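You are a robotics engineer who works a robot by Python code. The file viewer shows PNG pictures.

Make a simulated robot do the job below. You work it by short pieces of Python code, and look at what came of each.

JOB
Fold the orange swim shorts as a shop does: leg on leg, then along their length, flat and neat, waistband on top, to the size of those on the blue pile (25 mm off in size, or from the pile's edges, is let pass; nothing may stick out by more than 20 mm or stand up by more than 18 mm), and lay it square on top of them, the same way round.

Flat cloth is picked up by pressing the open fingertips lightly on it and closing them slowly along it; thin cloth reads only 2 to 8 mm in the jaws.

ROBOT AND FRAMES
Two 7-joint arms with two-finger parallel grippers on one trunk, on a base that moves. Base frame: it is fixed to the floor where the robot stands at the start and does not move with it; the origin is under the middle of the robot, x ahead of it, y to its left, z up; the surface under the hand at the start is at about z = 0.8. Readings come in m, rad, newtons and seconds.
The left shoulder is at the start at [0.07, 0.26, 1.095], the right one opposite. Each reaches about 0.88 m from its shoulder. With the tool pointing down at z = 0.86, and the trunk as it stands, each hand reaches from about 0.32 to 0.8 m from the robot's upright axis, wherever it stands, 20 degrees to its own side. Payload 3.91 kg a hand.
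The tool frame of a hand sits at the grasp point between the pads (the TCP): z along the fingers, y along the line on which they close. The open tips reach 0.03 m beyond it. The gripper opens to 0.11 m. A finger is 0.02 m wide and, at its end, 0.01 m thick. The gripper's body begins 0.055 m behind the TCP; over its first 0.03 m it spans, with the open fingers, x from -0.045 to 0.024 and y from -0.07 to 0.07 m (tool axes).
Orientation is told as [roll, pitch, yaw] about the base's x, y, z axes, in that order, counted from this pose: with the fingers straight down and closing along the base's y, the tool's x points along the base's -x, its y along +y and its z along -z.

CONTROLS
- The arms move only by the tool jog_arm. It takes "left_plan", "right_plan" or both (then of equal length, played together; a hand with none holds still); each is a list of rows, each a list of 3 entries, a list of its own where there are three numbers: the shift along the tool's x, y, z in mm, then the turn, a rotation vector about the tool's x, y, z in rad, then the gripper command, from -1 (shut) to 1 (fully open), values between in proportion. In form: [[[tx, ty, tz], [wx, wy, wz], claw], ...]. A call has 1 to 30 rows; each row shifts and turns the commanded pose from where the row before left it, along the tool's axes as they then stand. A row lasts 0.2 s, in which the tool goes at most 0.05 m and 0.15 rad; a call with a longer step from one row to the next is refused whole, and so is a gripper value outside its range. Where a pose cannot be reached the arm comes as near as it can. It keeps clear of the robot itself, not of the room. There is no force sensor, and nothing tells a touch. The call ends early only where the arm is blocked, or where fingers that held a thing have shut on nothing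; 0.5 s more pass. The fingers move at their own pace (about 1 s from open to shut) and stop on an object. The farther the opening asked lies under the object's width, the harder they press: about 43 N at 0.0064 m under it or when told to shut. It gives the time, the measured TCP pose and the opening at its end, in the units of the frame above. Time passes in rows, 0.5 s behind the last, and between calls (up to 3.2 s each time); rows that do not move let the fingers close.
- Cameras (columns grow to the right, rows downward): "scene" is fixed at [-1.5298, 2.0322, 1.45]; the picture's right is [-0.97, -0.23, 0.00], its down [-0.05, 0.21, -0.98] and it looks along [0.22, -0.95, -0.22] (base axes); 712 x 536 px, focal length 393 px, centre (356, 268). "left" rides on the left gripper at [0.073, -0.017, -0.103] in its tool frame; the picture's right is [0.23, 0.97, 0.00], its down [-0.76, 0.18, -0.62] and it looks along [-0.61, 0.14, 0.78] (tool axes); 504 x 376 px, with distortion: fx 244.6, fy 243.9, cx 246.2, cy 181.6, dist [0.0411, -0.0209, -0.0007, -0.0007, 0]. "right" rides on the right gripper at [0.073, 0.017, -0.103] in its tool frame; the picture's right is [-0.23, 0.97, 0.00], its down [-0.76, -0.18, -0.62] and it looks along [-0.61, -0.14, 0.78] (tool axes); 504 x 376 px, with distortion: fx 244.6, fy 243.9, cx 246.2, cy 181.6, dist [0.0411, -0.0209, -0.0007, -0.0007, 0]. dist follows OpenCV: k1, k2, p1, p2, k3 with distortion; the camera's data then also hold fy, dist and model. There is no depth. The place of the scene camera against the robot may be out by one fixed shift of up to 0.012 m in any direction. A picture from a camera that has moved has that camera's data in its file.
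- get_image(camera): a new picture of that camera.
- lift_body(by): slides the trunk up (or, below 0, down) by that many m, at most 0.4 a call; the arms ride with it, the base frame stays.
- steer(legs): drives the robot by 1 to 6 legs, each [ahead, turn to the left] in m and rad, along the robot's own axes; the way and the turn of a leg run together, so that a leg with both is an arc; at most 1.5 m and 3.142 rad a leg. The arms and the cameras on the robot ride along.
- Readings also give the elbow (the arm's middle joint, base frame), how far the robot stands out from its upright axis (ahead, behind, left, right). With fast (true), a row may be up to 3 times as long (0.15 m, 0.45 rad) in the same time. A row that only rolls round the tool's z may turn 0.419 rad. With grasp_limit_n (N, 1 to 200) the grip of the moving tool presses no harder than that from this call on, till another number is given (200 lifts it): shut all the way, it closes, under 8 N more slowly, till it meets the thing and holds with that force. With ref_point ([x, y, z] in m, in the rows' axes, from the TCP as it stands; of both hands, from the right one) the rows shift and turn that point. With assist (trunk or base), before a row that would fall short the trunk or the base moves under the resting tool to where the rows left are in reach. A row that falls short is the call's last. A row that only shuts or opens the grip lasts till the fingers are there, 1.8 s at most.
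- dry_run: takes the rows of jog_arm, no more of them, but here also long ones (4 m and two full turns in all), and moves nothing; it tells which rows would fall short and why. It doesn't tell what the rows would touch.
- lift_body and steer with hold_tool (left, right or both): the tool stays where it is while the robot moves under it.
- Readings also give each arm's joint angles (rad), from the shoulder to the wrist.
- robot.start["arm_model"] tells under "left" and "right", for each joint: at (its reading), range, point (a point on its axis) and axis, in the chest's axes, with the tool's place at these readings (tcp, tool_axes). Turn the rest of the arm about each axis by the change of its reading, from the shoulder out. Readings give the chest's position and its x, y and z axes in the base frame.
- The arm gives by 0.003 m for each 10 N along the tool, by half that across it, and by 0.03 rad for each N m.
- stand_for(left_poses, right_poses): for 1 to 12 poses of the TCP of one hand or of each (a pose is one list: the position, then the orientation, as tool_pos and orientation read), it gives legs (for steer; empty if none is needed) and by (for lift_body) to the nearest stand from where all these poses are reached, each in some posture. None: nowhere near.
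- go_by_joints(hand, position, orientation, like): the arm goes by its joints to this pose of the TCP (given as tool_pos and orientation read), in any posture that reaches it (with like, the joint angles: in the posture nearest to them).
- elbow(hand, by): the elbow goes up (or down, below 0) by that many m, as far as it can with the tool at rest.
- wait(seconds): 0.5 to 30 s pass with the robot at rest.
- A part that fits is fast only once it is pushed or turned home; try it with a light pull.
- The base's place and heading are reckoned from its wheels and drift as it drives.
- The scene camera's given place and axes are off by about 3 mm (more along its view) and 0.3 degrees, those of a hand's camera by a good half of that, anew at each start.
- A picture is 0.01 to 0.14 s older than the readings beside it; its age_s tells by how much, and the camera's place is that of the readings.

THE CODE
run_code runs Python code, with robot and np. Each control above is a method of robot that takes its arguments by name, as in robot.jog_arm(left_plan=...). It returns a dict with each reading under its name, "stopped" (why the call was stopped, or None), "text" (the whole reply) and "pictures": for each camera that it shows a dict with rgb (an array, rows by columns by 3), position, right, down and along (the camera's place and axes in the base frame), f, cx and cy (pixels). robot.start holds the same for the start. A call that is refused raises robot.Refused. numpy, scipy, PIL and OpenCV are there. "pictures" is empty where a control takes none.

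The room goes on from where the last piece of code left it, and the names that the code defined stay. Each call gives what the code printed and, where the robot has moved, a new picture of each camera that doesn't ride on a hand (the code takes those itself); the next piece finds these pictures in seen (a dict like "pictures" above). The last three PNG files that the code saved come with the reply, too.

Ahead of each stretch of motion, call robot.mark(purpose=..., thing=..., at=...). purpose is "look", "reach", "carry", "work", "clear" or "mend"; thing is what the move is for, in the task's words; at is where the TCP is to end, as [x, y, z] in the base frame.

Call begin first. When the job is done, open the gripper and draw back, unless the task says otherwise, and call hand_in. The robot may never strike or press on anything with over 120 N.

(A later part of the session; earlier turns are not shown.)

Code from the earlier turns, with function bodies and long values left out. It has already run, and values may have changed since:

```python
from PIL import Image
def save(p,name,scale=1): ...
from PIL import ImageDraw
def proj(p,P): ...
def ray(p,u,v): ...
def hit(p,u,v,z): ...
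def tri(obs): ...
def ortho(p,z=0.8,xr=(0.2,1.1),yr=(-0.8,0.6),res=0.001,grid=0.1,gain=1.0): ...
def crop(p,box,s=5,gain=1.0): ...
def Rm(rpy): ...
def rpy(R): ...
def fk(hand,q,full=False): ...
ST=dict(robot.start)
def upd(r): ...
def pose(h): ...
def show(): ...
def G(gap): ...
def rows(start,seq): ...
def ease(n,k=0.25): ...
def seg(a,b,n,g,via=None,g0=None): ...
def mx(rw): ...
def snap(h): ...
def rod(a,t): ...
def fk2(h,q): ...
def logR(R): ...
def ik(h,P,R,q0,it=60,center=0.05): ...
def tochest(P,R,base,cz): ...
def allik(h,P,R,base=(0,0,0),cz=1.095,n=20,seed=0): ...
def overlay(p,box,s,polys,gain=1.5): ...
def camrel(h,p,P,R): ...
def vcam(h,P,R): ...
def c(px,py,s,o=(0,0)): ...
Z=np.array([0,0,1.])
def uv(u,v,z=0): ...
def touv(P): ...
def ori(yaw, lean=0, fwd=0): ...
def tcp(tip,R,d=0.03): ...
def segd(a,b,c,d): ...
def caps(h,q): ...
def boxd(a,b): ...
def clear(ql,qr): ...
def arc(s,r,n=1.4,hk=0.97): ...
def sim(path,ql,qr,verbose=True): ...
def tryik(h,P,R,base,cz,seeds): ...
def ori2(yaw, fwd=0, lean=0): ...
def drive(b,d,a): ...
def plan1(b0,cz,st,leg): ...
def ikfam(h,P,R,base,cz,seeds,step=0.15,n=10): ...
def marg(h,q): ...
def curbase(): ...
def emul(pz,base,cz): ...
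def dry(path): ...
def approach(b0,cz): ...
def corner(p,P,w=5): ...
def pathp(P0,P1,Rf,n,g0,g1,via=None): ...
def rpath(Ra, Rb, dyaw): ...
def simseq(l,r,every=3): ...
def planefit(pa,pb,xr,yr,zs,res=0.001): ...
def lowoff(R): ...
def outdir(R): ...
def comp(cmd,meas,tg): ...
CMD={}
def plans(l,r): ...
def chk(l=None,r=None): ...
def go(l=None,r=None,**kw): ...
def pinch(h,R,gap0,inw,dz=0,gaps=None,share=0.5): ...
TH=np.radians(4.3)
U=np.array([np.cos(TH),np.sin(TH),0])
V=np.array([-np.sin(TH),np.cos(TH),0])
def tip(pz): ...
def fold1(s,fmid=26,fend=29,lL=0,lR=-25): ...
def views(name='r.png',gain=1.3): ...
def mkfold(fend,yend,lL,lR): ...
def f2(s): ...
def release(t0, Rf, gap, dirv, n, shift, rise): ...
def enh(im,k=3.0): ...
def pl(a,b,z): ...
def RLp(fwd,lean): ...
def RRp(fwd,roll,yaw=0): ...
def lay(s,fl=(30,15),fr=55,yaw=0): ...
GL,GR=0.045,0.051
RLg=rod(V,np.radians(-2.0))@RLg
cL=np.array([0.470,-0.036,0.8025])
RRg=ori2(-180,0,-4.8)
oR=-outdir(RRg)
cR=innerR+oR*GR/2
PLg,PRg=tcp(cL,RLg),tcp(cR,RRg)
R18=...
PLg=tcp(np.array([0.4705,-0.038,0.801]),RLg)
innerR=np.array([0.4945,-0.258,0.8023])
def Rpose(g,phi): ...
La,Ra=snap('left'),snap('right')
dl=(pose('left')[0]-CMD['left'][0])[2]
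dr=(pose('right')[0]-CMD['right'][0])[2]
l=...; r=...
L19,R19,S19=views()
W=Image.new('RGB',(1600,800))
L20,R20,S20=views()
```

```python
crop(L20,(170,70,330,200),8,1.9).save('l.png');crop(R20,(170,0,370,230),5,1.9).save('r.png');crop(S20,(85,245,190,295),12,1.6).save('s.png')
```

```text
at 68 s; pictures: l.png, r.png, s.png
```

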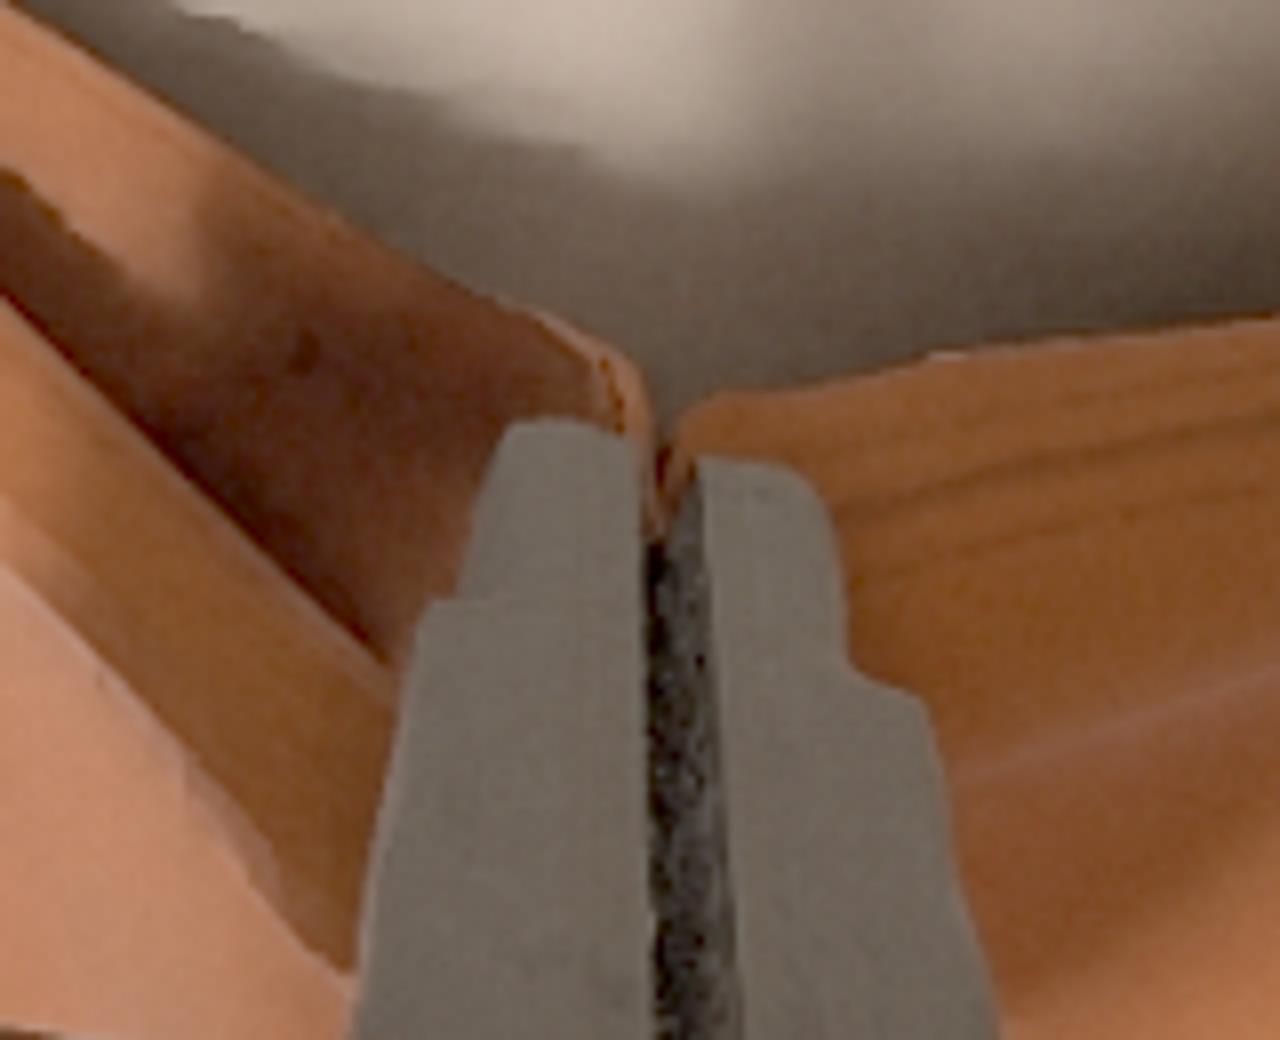

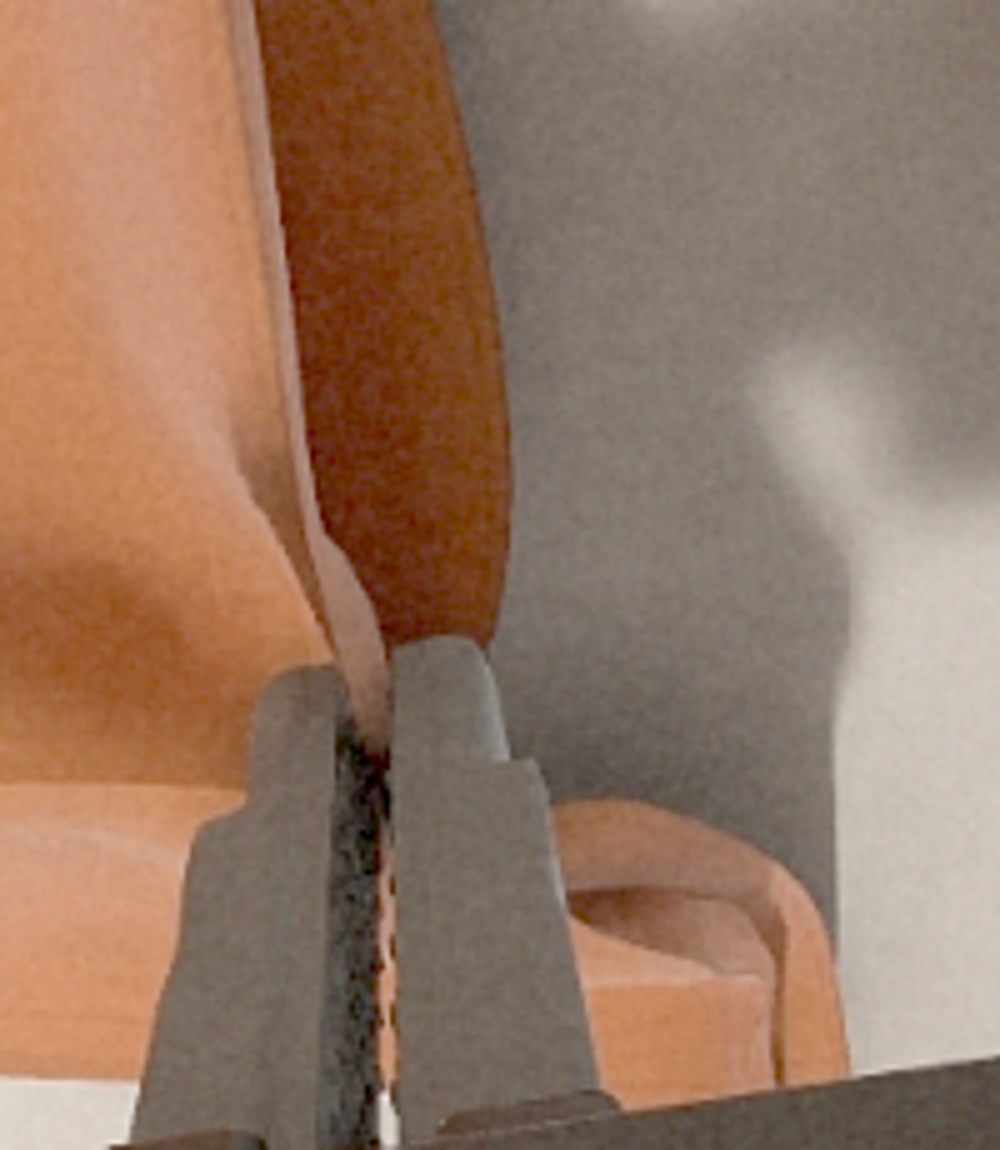

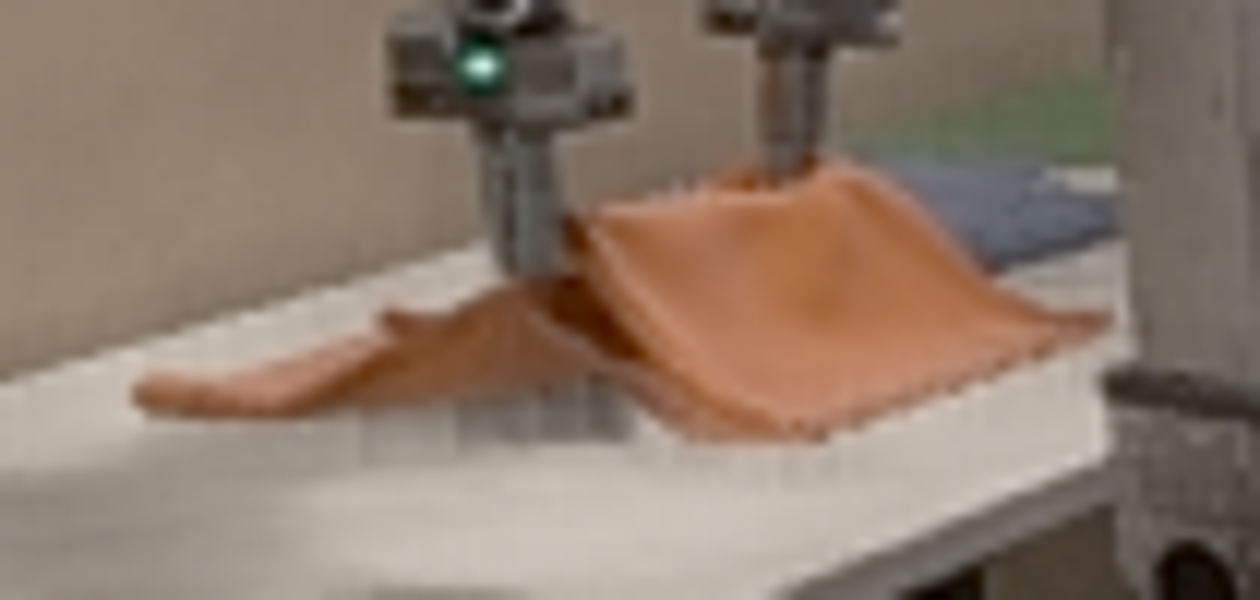

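```python
ims=[ortho(p,0.805,(0.28,0.62),(-0.40,-0.18),0.0005,0.05,1.6) for p in(R18,R19,R20)]
W=Image.new('RGB',(3*ims[0].width,ims[0].height))
for i,im in enumerate(ims):W.paste(im,(i*im.width,0))
W.save('o.png');print(R20['position'])
crop(R19,(180,20,340,230),6,2.0).save('r.png')
```

```text
[ 0.571 -0.304  1.017]
at 68 s; pictures: o.png, r.png
```

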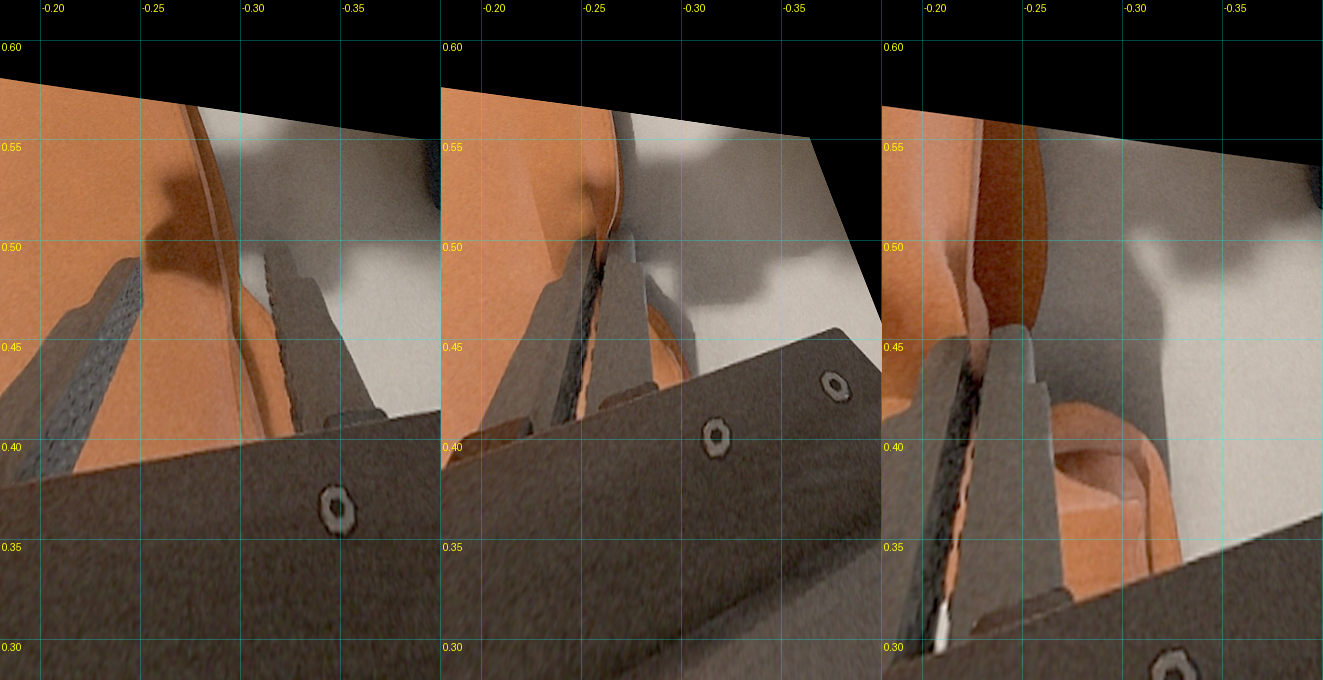

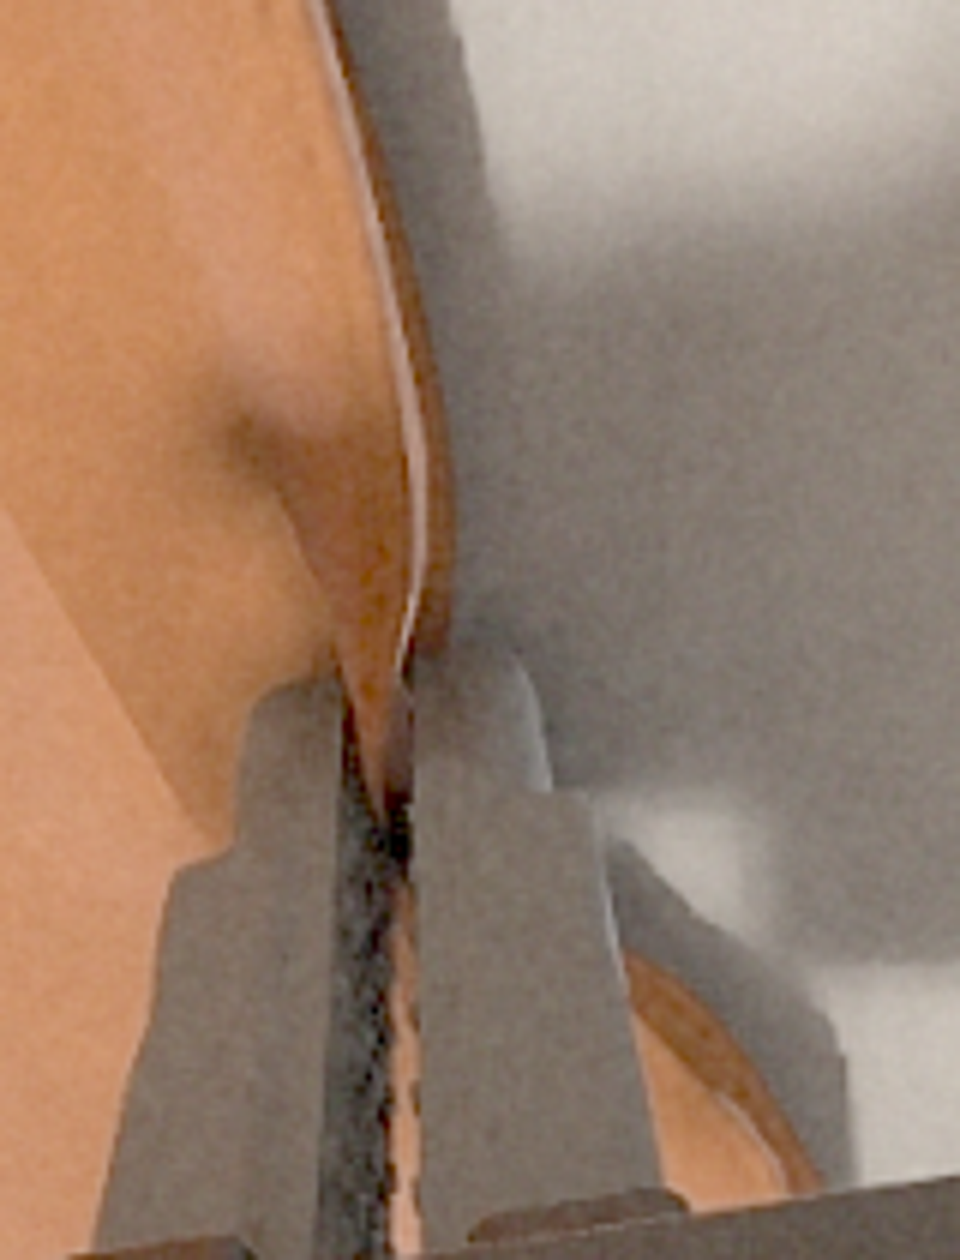

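```python
ims=[ortho(p,0.805,(0.22,0.8),(-0.40,0.05),0.0007,0.05,1.6) for p in(L20,R20)]
W=Image.new('RGB',(2*ims[0].width,ims[0].height))
for i,im in enumerate(ims):W.paste(im,(i*im.width,0))
W.save('o.png');crop(R20,(0,0,504,260),3,1.8).save('r.png')
```

```text
at 68 s; pictures: o.png, r.png
```

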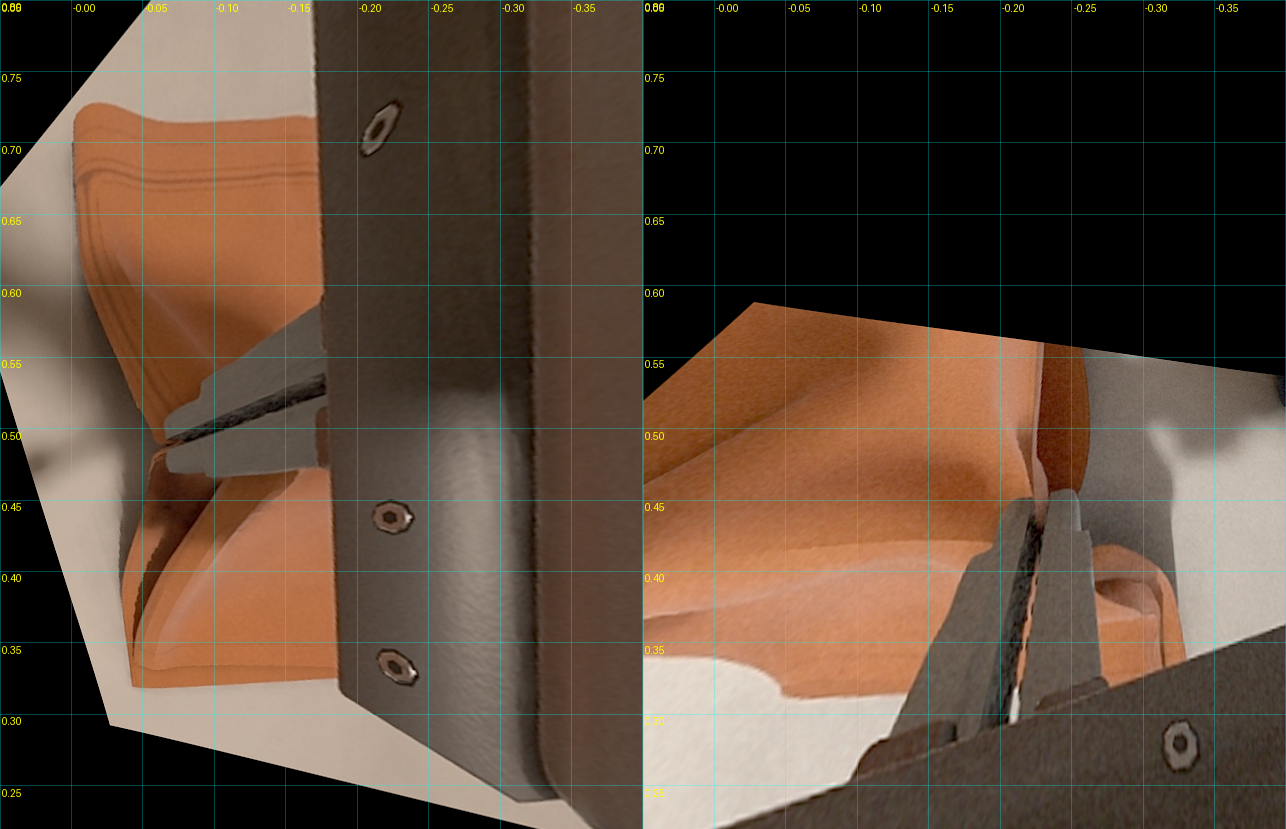

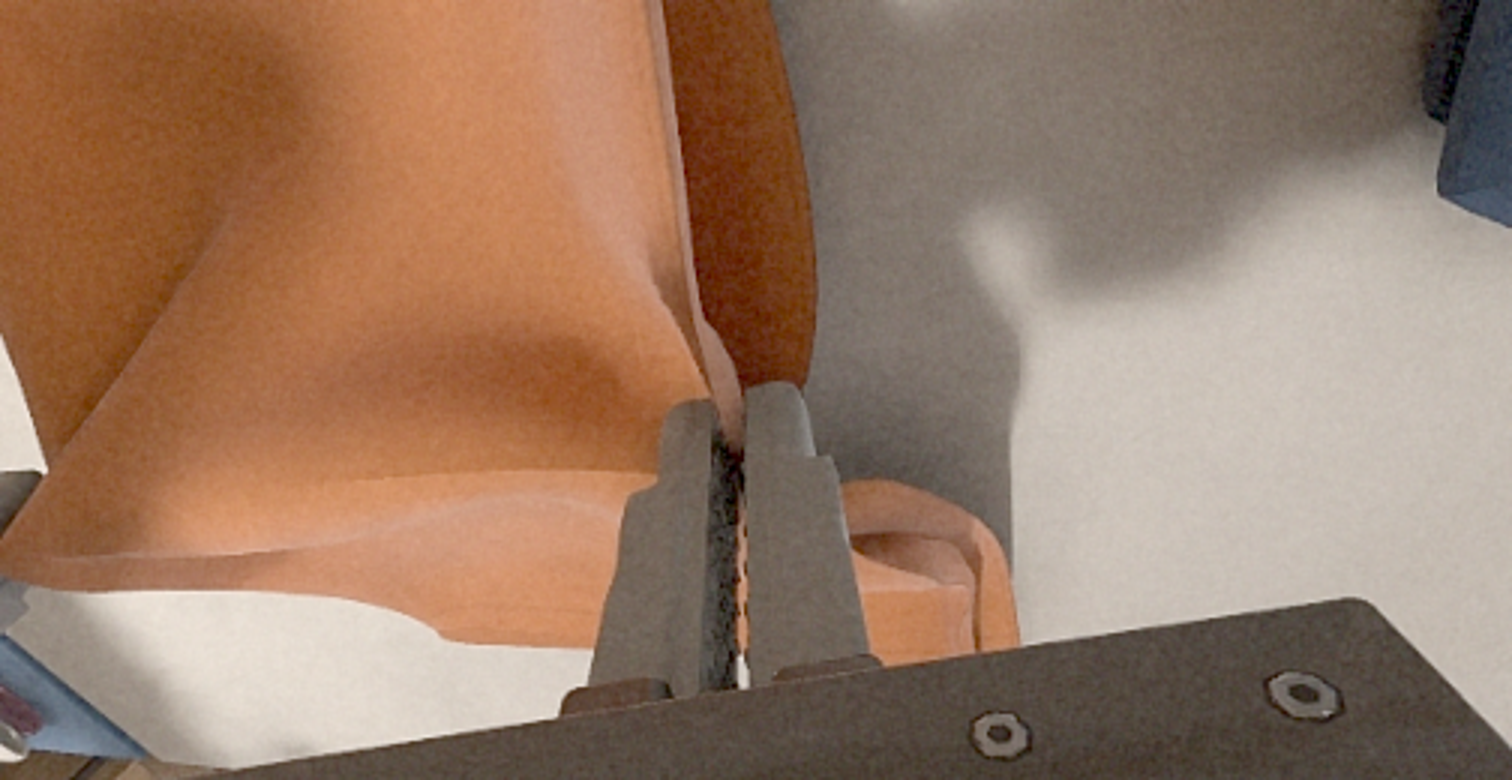

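```python
tL0,tR0=tip(CMD['left']),tip(CMD['right']);print(tL0,tR0,np.linalg.norm(tL0-tR0))
def liftp(s):
    RL=ori2(-90,0,0);RL=rod(V,np.radians(-2.0*(1-min(1,3*s))))@RL
    RR=ori2(-180,0,-(14+41*min(1,s*2.8)))
    z=0.232*s
    return (tcp(tL0+Z*z+0.002*V*min(1,3*s),RL),RL),(tcp(tR0+Z*z-0.003*V*min(1,3*s),RR),RR)
ss=0.36*ease(9);l=[(*liftp(s)[0],-1) for s in ss];r=[(*liftp(s)[1],-1) for s in ss]
print([mx(v) for v in plans(l,r).values()])
ss2=np.linspace(0.1,1,10);chk([(*liftp(s)[0],-1) for s in ss2],[(*liftp(s)[1],-1) for s in ss2])
if chk(l,r):
    robot.mark(purpose='work',thing='fold the orange swim shorts along their length',at=liftp(1)[0][0].tolist())
    go(l,r);show();L21,R21,S21=views()
```

```text
[ 0.47  -0.038  0.891] [ 0.495 -0.261  0.892] 0.22421521878667736
[(np.float64(11.328966148771034), np.float64(0.00511)), (np.float64(10.624210135346532), np.float64(0.09777))]
every row is in reach
every row is in reach
left meas-cmd mm [ 0.35  -0.794 -0.62 ] rot [0.002 0.002 0.004]
right meas-cmd mm [0.214 0.6   0.098] rot [-0.002 -0.     0.002]
left [0.4707, -0.0368, 1.0039] [-0.002, 0.002, -1.492] gap 0.003 q [1.77, 0.103, -1.963, 1.911, -1.157, 0.068, 2.077] el [0.52, 0.174, 1.363]
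right [0.497, -0.2878, 0.9924] [-0.958, 0.0, -3.065] gap 0.0038 q [1.503, 0.738, -1.965, 1.52, -0.552, 0.782, -0.841] el [0.282, -0.557, 1.267]
base [0.0291, 0.0033, -0.215] chest [0.0289, 0.0041, 1.2993] t 70.3 stopped None
at 71 s; pictures: scene, r.png, s.png
```

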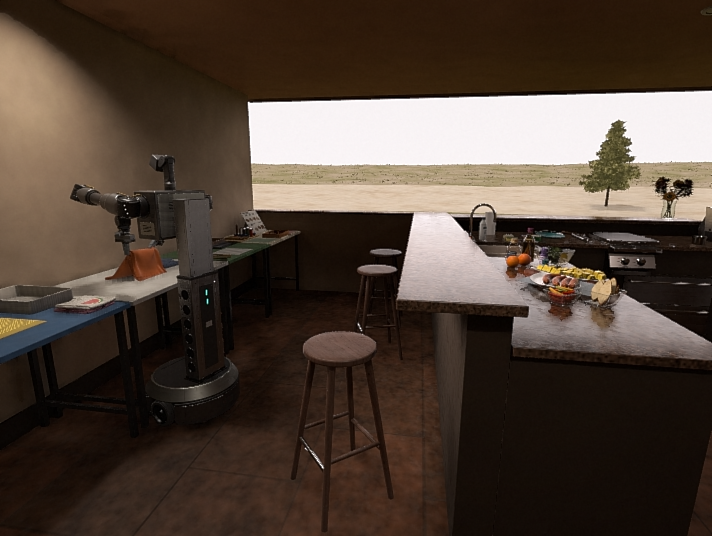

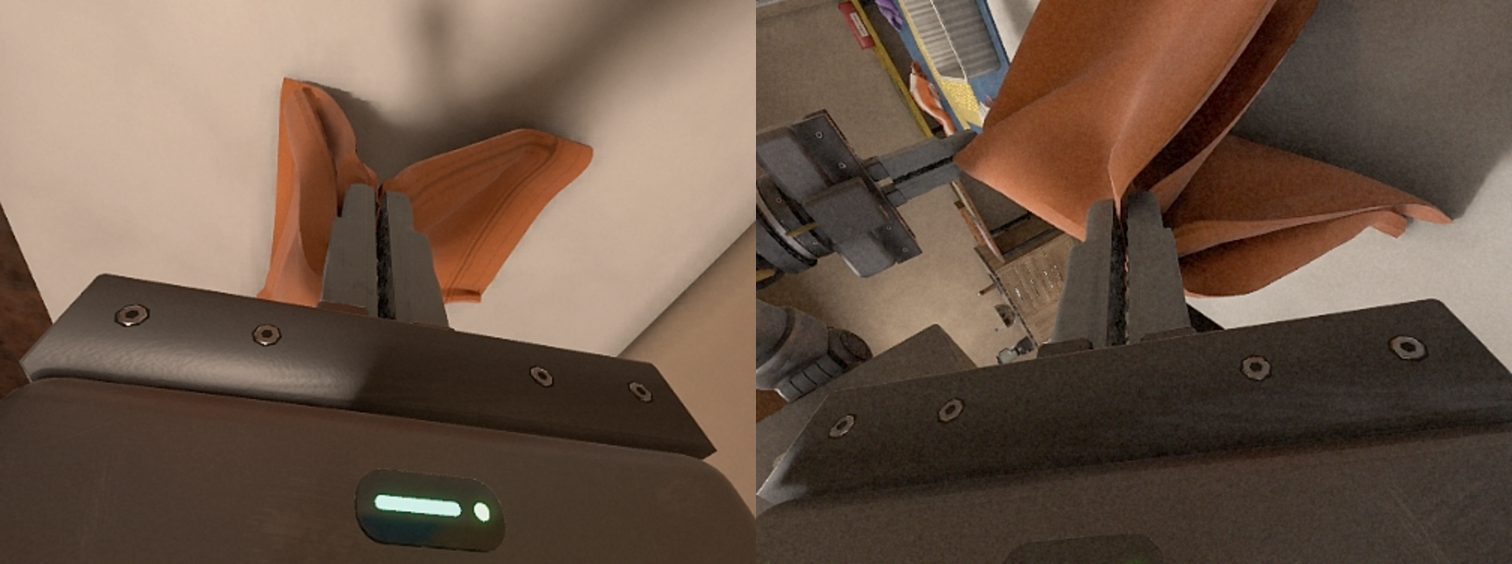

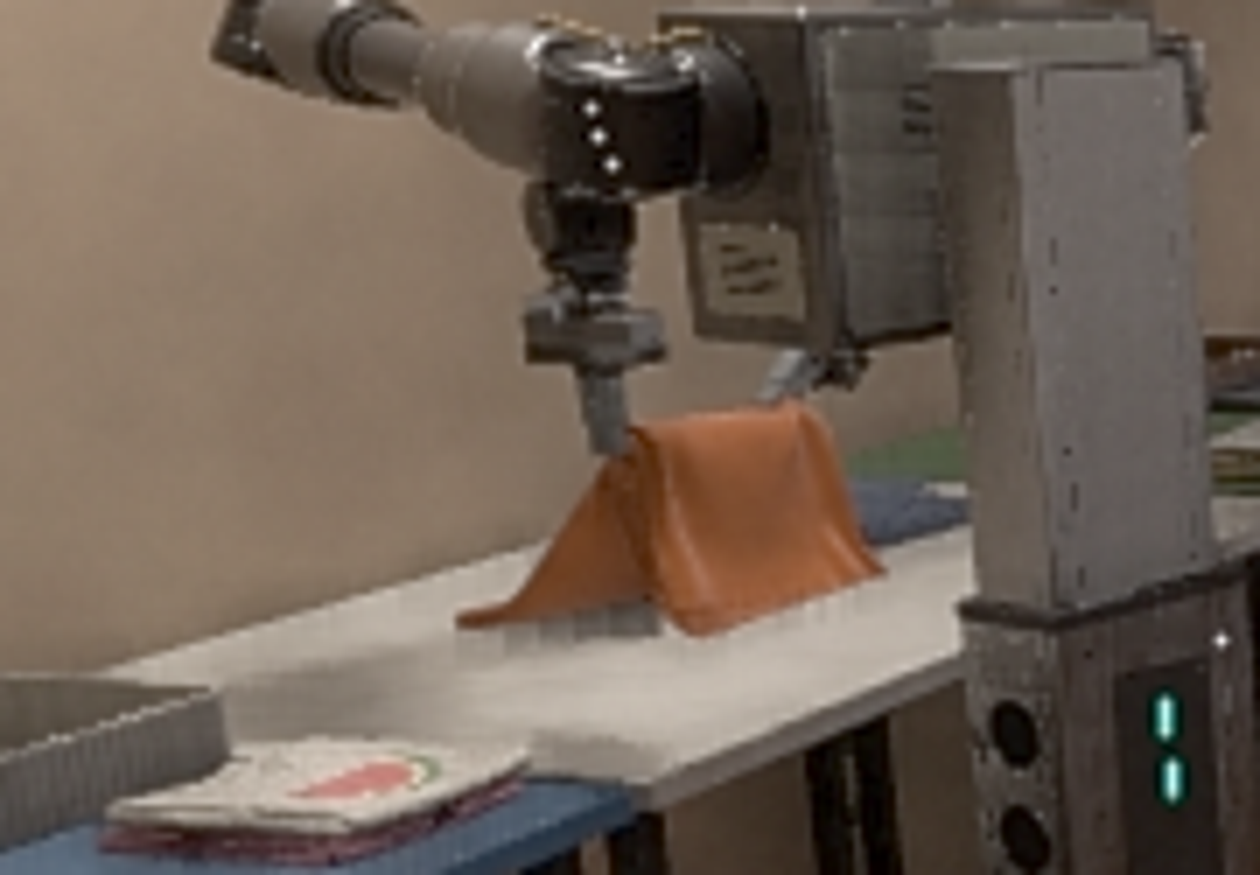

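```python
ss=0.36+0.64*ease(11);l=[(*liftp(s)[0],-1) for s in ss];r=[(*liftp(s)[1],-1) for s in ss]
if chk(l,r):
    robot.mark(purpose='work',thing='fold the orange swim shorts along their length',at=l[-1][0].tolist())
    go(l,r);show();L22,R22,S22=views()
```

```text
every row is in reach
left meas-cmd mm [-0.15  -1.394 -0.8  ] rot [0.002 0.002 0.004]
right meas-cmd mm [ 0.114 -0.1   -0.382] rot [0.    0.    0.002]
left [0.4702, -0.0374, 1.1522] [-0.002, 0.002, -1.492] gap 0.003 q [2.091, 0.145, -1.848, 1.957, -1.19, 0.405, 2.11] el [0.483, 0.197, 1.481]
right [0.4969, -0.2885, 1.1404] [-0.96, 0.0, -3.065] gap 0.0035 q [1.763, 0.817, -1.876, 1.672, -0.674, 0.859, -0.644] el [0.258, -0.574, 1.345]
base [0.0291, 0.0033, -0.215] chest [0.0289, 0.0037, 1.3001] t 73.4 stopped None
at 75 s; pictures: scene, r.png, s.png
```

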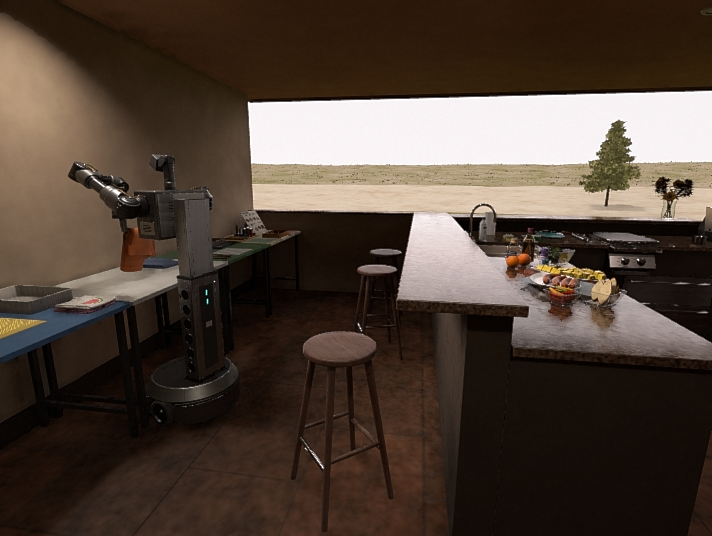

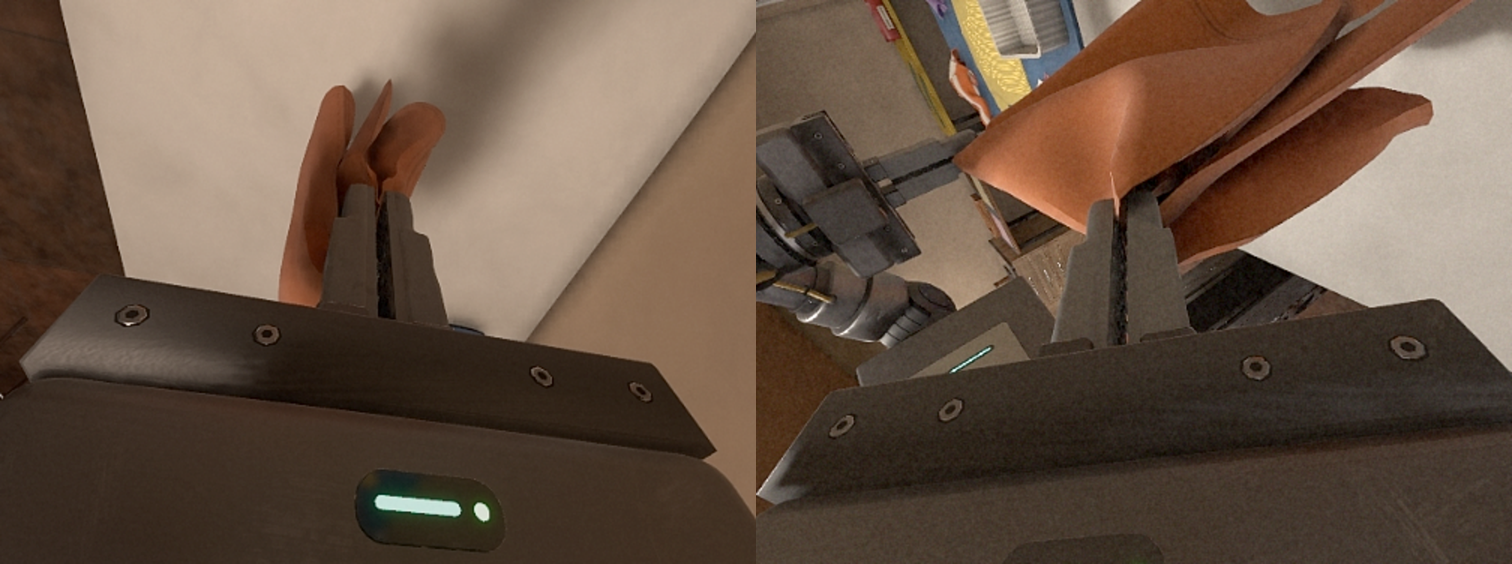

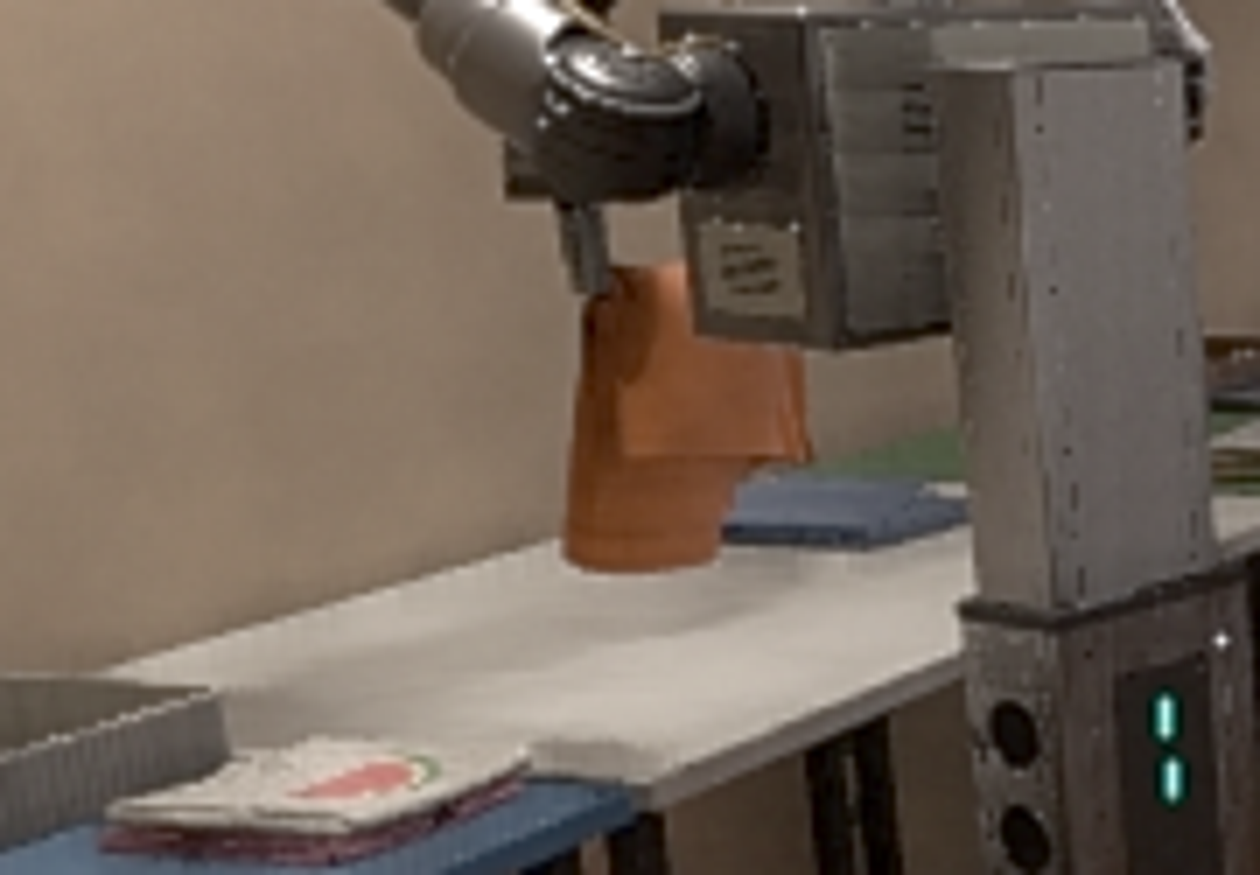

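```python
legs=[[-0.08,0.0],[0.0,float(np.radians(-65.7))],[0.337,0.0],[0.133,float(np.radians(40))]]
b=curbase()
for d_,a_ in legs:b=drive(b,d_,a_);print(np.round(b,3))
def ride(b0,b1):
    for h in CMD:
        Pc,Rc=tochest(*CMD[h],b0,0);Rz=rod(Z,b1[2]);CMD[h]=(Rz@Pc+np.array([b1[0],b1[1],0]),Rz@Rc)
robot.mark(purpose='carry',thing='folded orange swim shorts to the blue pile',at=[0.77,-0.38,0.88])
b0=curbase();res=upd(robot.steer(legs=legs));show();ride(b0,curbase())
for h in CMD:print(h,(pose(h)[0]-CMD[h][0])*1000,logR(pose(h)[1]@CMD[h][1].T))
if res['stopped']:
    for h in CMD:CMD[h]=pose(h)
L23,R23,S23=views();crop(S23,(90,170,290,315),6,1.5).save('s.png')
ortho(L23,0.83,(0.15,0.95),(-1.05,-0.25),0.0008,0.05,1.3).save('o.png')
```

```text
[-0.049  0.02  -0.215]
[-0.049  0.02  -1.362]
[ 0.021 -0.309 -1.362]
[ 0.09  -0.42  -0.664]
left [0.4778, -0.6349, 1.1515] [0.0, 0.002, -1.918] gap 0.0027 q [2.089, 0.143, -1.848, 1.958, -1.194, 0.401, 2.112] el [0.586, -0.428, 1.481]
right [0.398, -0.8745, 1.1405] [-0.96, -0.002, 2.791] gap 0.003 q [1.763, 0.817, -1.874, 1.672, -0.675, 0.86, -0.644] el [0.061, -1.036, 1.345]
base [0.09, -0.4134, -0.641] chest [0.0933, -0.4148, 1.3001] t 83.1 stopped None
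left [ 2.229 -3.369 -1.5  ] [ 0.002 -0.001  0.004]
right [ 2.653 -2.208 -0.282] [0.001 0.002 0.   ]
at 85 s; pictures: scene, r.png, s.png, o.png
```

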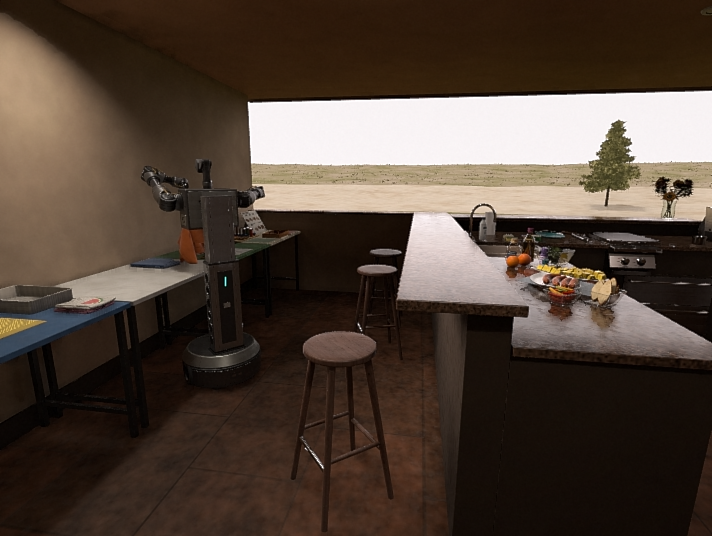

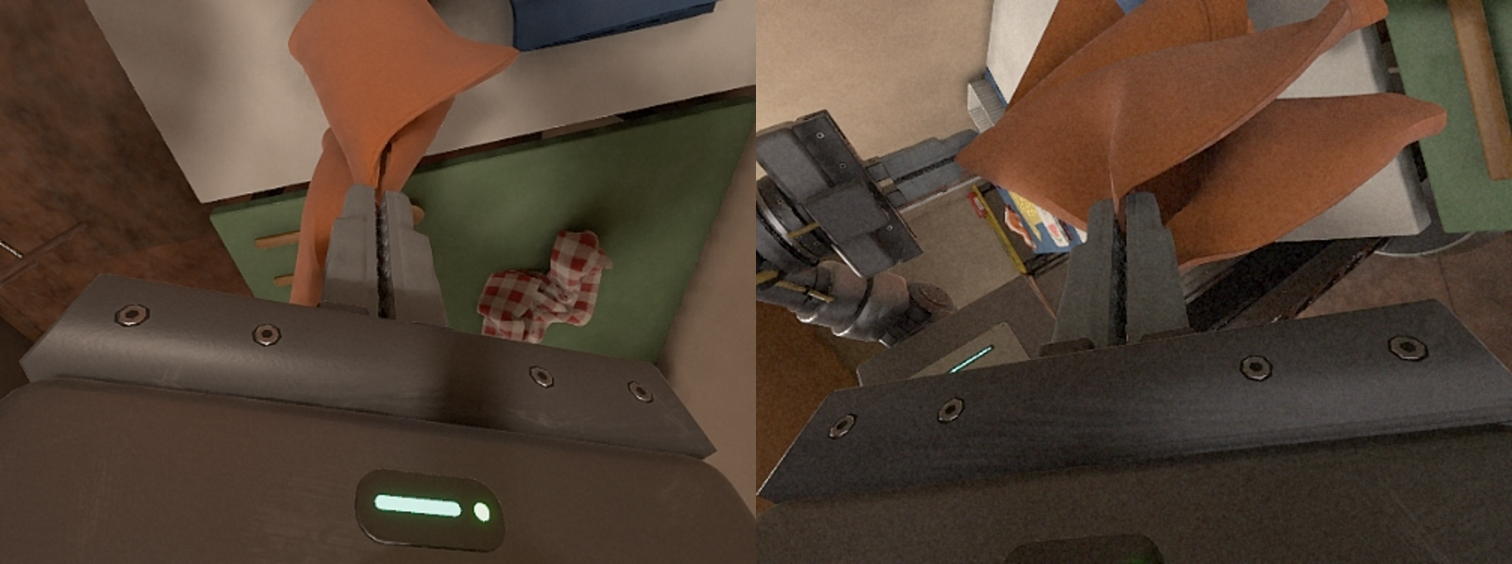

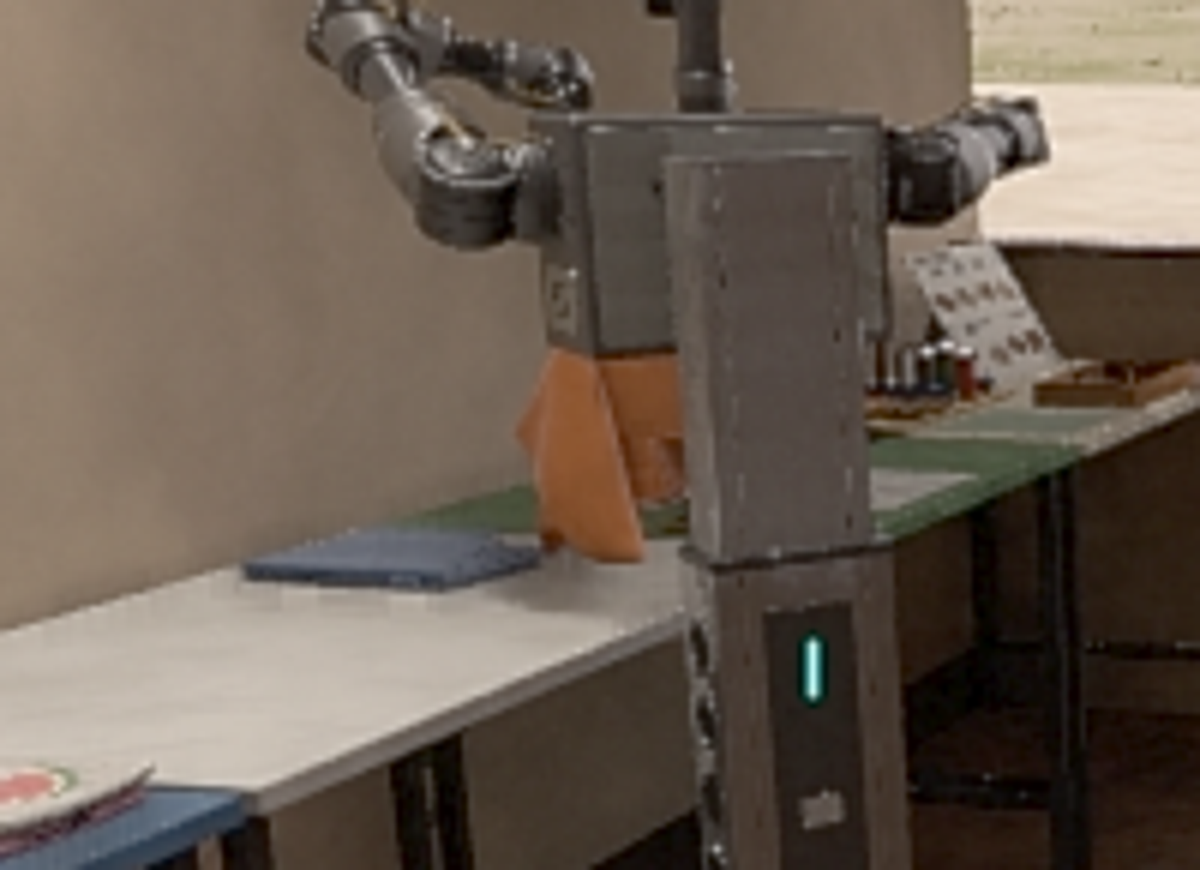

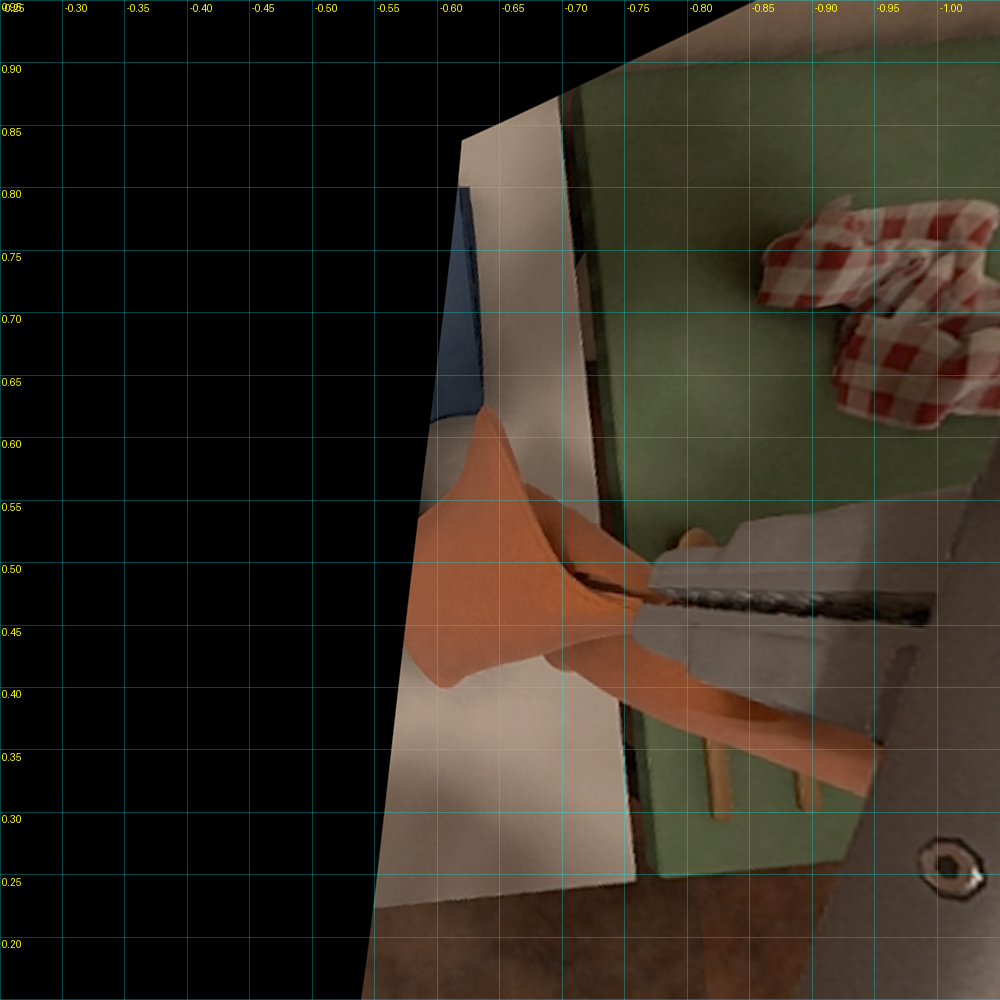

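```python
for h in CMD:CMD[h]=(CMD[h][0]+np.array([0.0024,-0.0025,0]),CMD[h][1])
l=seg(CMD['left'],(CMD['left'][0]+0.11*Z,CMD['left'][1]),6,-1);r=seg(CMD['right'],(CMD['right'][0]+0.11*Z,CMD['right'][1]),6,-1)
def frame(o,deg):
    a=np.radians(deg);return np.array([o[0],o[1],0.]),np.array([np.cos(a),np.sin(a),0]),np.array([-np.sin(a),np.cos(a),0])
def oriF(deg,yaw,fwd=0,lean=0): return rod(Z,np.radians(deg)-TH)@ori2(yaw,fwd,lean)
O2,U2,V2=frame((0.35,-0.13),35)
def drop(a,b,z,leanR,leanL=0):
    RL=oriF(35,-90,0,leanL);RR=oriF(35,-180,0,-leanR);t=O2+a*U2+b*V2+z*Z
    return (tcp(t,RL),RL),(tcp(t-0.226*V2,RR),RR)
b1=(0.09,-0.4134,np.radians(45));cz=1.3
keys=[(0.27,0.2,1.22,50,20),(0.27,0.17,1.14,48,20),(0.26,0.09,1.075,44,15),(0.17,0.04,1.0,38,8),(0.08,0.015,0.92,33,0),(0,0,0.825,28,0)]
b0=curbase()
path=[('up',b0,cz,l[-1][:2],r[-1][:2])]+[('k',b1,cz,*drop(*k)) for k in keys]
print(dry(path));sim(path,ST['left_joint angles'],ST['right_joint angles'])
```

```text
every row is in reach
up L 0.000 0.00 [ 2.36  0.15 -1.88  1.84 -1.16  0.7   2.01] R 0.000 0.00 [ 1.88  0.81 -1.67  1.63 -0.91  0.97 -0.59] arm 0.187 chest 0.212
k L 0.000 0.00 [ 2.09  0.07 -2.55  0.75 -0.87  1.31  0.8 ] R 0.000 0.00 [ 1.78  0.52 -1.55  1.4  -0.87  0.5  -0.23] arm 0.187 chest 0.241
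k L 0.000 0.00 [ 1.94  0.1  -2.27  0.79 -1.07  1.02  0.69] R 0.000 0.00 [ 1.64  0.58 -1.54  1.45 -0.86  0.42 -0.34] arm 0.187 chest 0.252
k L 0.000 0.00 [ 1.83  0.02 -2.07  0.89 -1.13  0.7   0.81] R 0.000 0.00 [ 1.55  0.73 -1.56  1.52 -0.9   0.4  -0.47] arm 0.186 chest 0.251
k L 0.000 0.00 [ 1.74  0.09 -1.92  1.4  -1.13  0.28  1.18] R 0.000 0.00 [ 1.39  0.92 -1.53  1.88 -0.91  0.16 -0.44] arm 0.184 chest 0.263
k L 0.000 0.00 [ 1.62  0.   -1.97  1.66 -1.17  0.02  1.48] R 0.000 0.00 [ 1.15  1.   -1.51  2.11 -0.88 -0.12 -0.45] arm 0.170 chest 0.252
k L 0.000 0.00 [ 1.37 -0.02 -2.    1.75 -1.19 -0.27  1.58] R 0.000 0.00 [ 0.82  0.99 -1.49  2.15 -0.8  -0.4  -0.6 ] arm 0.161 chest 0.201
at 88 s; pictures: scene
```

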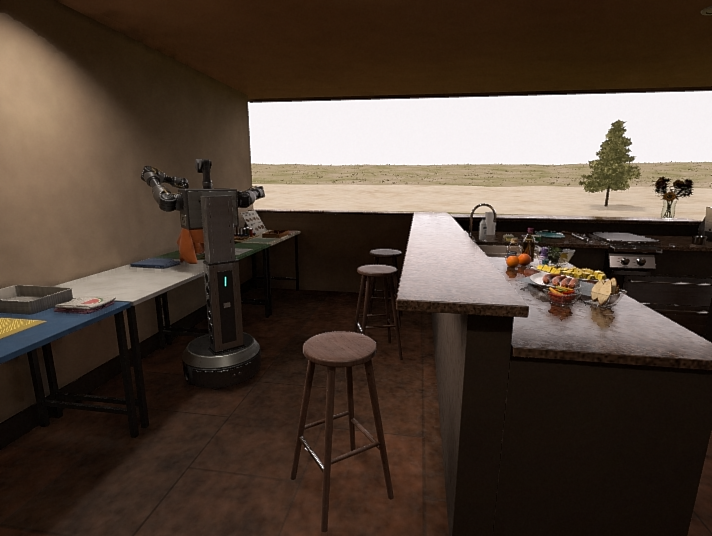

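```python
from scipy.interpolate import PchipInterpolator
robot.mark(purpose='mend',thing='lay the slipped orange swim shorts down on the free table',at=drop(*keys[-1])[0][0].tolist())
go(l,r)
b0=curbase();res=upd(robot.steer(legs=[[0.0,float(np.radians(45)-b0[2])]]));ride(b0,curbase());show()
for h in CMD:print(h,(pose(h)[0]-CMD[h][0])*1000,logR(pose(h)[1]@CMD[h][1].T))
L24,R24,S24=views('l.png')
if not res['stopped'] and ST['left_finger_gap']>0.001:
    for h in CMD:CMD[h]=(pose(h)[0],CMD[h][1])
    (PL,RL),(PR,RR)=drop(*keys[0])
    l=seg(CMD['left'],(PL,RL),11,-1);r=seg(CMD['right'],(PR,RR),11,-1)
    K=np.array(keys);d_=np.r_[0,np.cumsum(np.linalg.norm(np.diff(K[:,:3],axis=0),axis=1))];f=PchipInterpolator(d_/d_[-1],K)
    for s in ease(19,0.12):
        a_,b_=drop(*f(s));l.append((*a_,-1));r.append((*b_,-1))
    print([mx(v) for v in plans(l,r).values()])
    if chk(l,r):
        go(l,r);show()
    L25,R25,S25=views()
```

```text
left meas-cmd mm [-1.371 -1.269 -1.1  ] rot [ 0.001 -0.003  0.004]
right meas-cmd mm [-0.547 -0.108 -0.182] rot [0.001 0.002 0.   ]
left [0.3788, -0.0774, 1.2612] [0.002, 0.003, -0.527] gap 0.0027 q [2.33, 0.148, -1.831, 1.848, -1.216, 0.682, 2.018] el [0.154, 0.033, 1.555]
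right [0.5998, -0.1978, 1.2505] [-0.96, 0.0, -2.1] gap 0.003 q [1.939, 0.815, -1.787, 1.656, -0.785, 0.984, -0.525] el [0.689, -0.564, 1.395]
base [0.0953, -0.4151, 0.757] chest [0.0936, -0.4161, 1.3003] t 93.4 stopped None
left [-0.402 -6.281 -1.8  ] [ 0.003  0.002 -0.003]
right [-2.784 -6.255 -0.282] [ 0.     0.    -0.005]
[(np.float64(36.10229535638974), np.float64(0.061510601525265544)), (np.float64(35.43237756628815), np.float64(0.04911454876103414))]
every row is in reach
left meas-cmd mm [-1.5  1.5  0.1] rot [ 0.006  0.004 -0.003]
right meas-cmd mm [-1.407  0.765  0.412] rot [ 0.001 -0.001 -0.007]
left [0.3485, -0.1285, 0.8551] [0.0, 0.007, -0.963] gap 0.0027 q [1.517, -0.061, -2.227, 1.824, -0.951, -0.206, 1.696] el [0.274, 0.043, 1.261]
right [0.4863, -0.3259, 0.8519] [-0.489, 0.002, -2.538] gap 0.003 q [1.23, 0.883, -2.068, 2.143, -0.492, -0.382, -0.522] el [0.685, -0.595, 1.199]
base [0.0953, -0.4151, 0.756] chest [0.093, -0.4156, 1.2998] t 101.6 stopped None
at 102 s; pictures: scene, l.png, r.png, s.png
```

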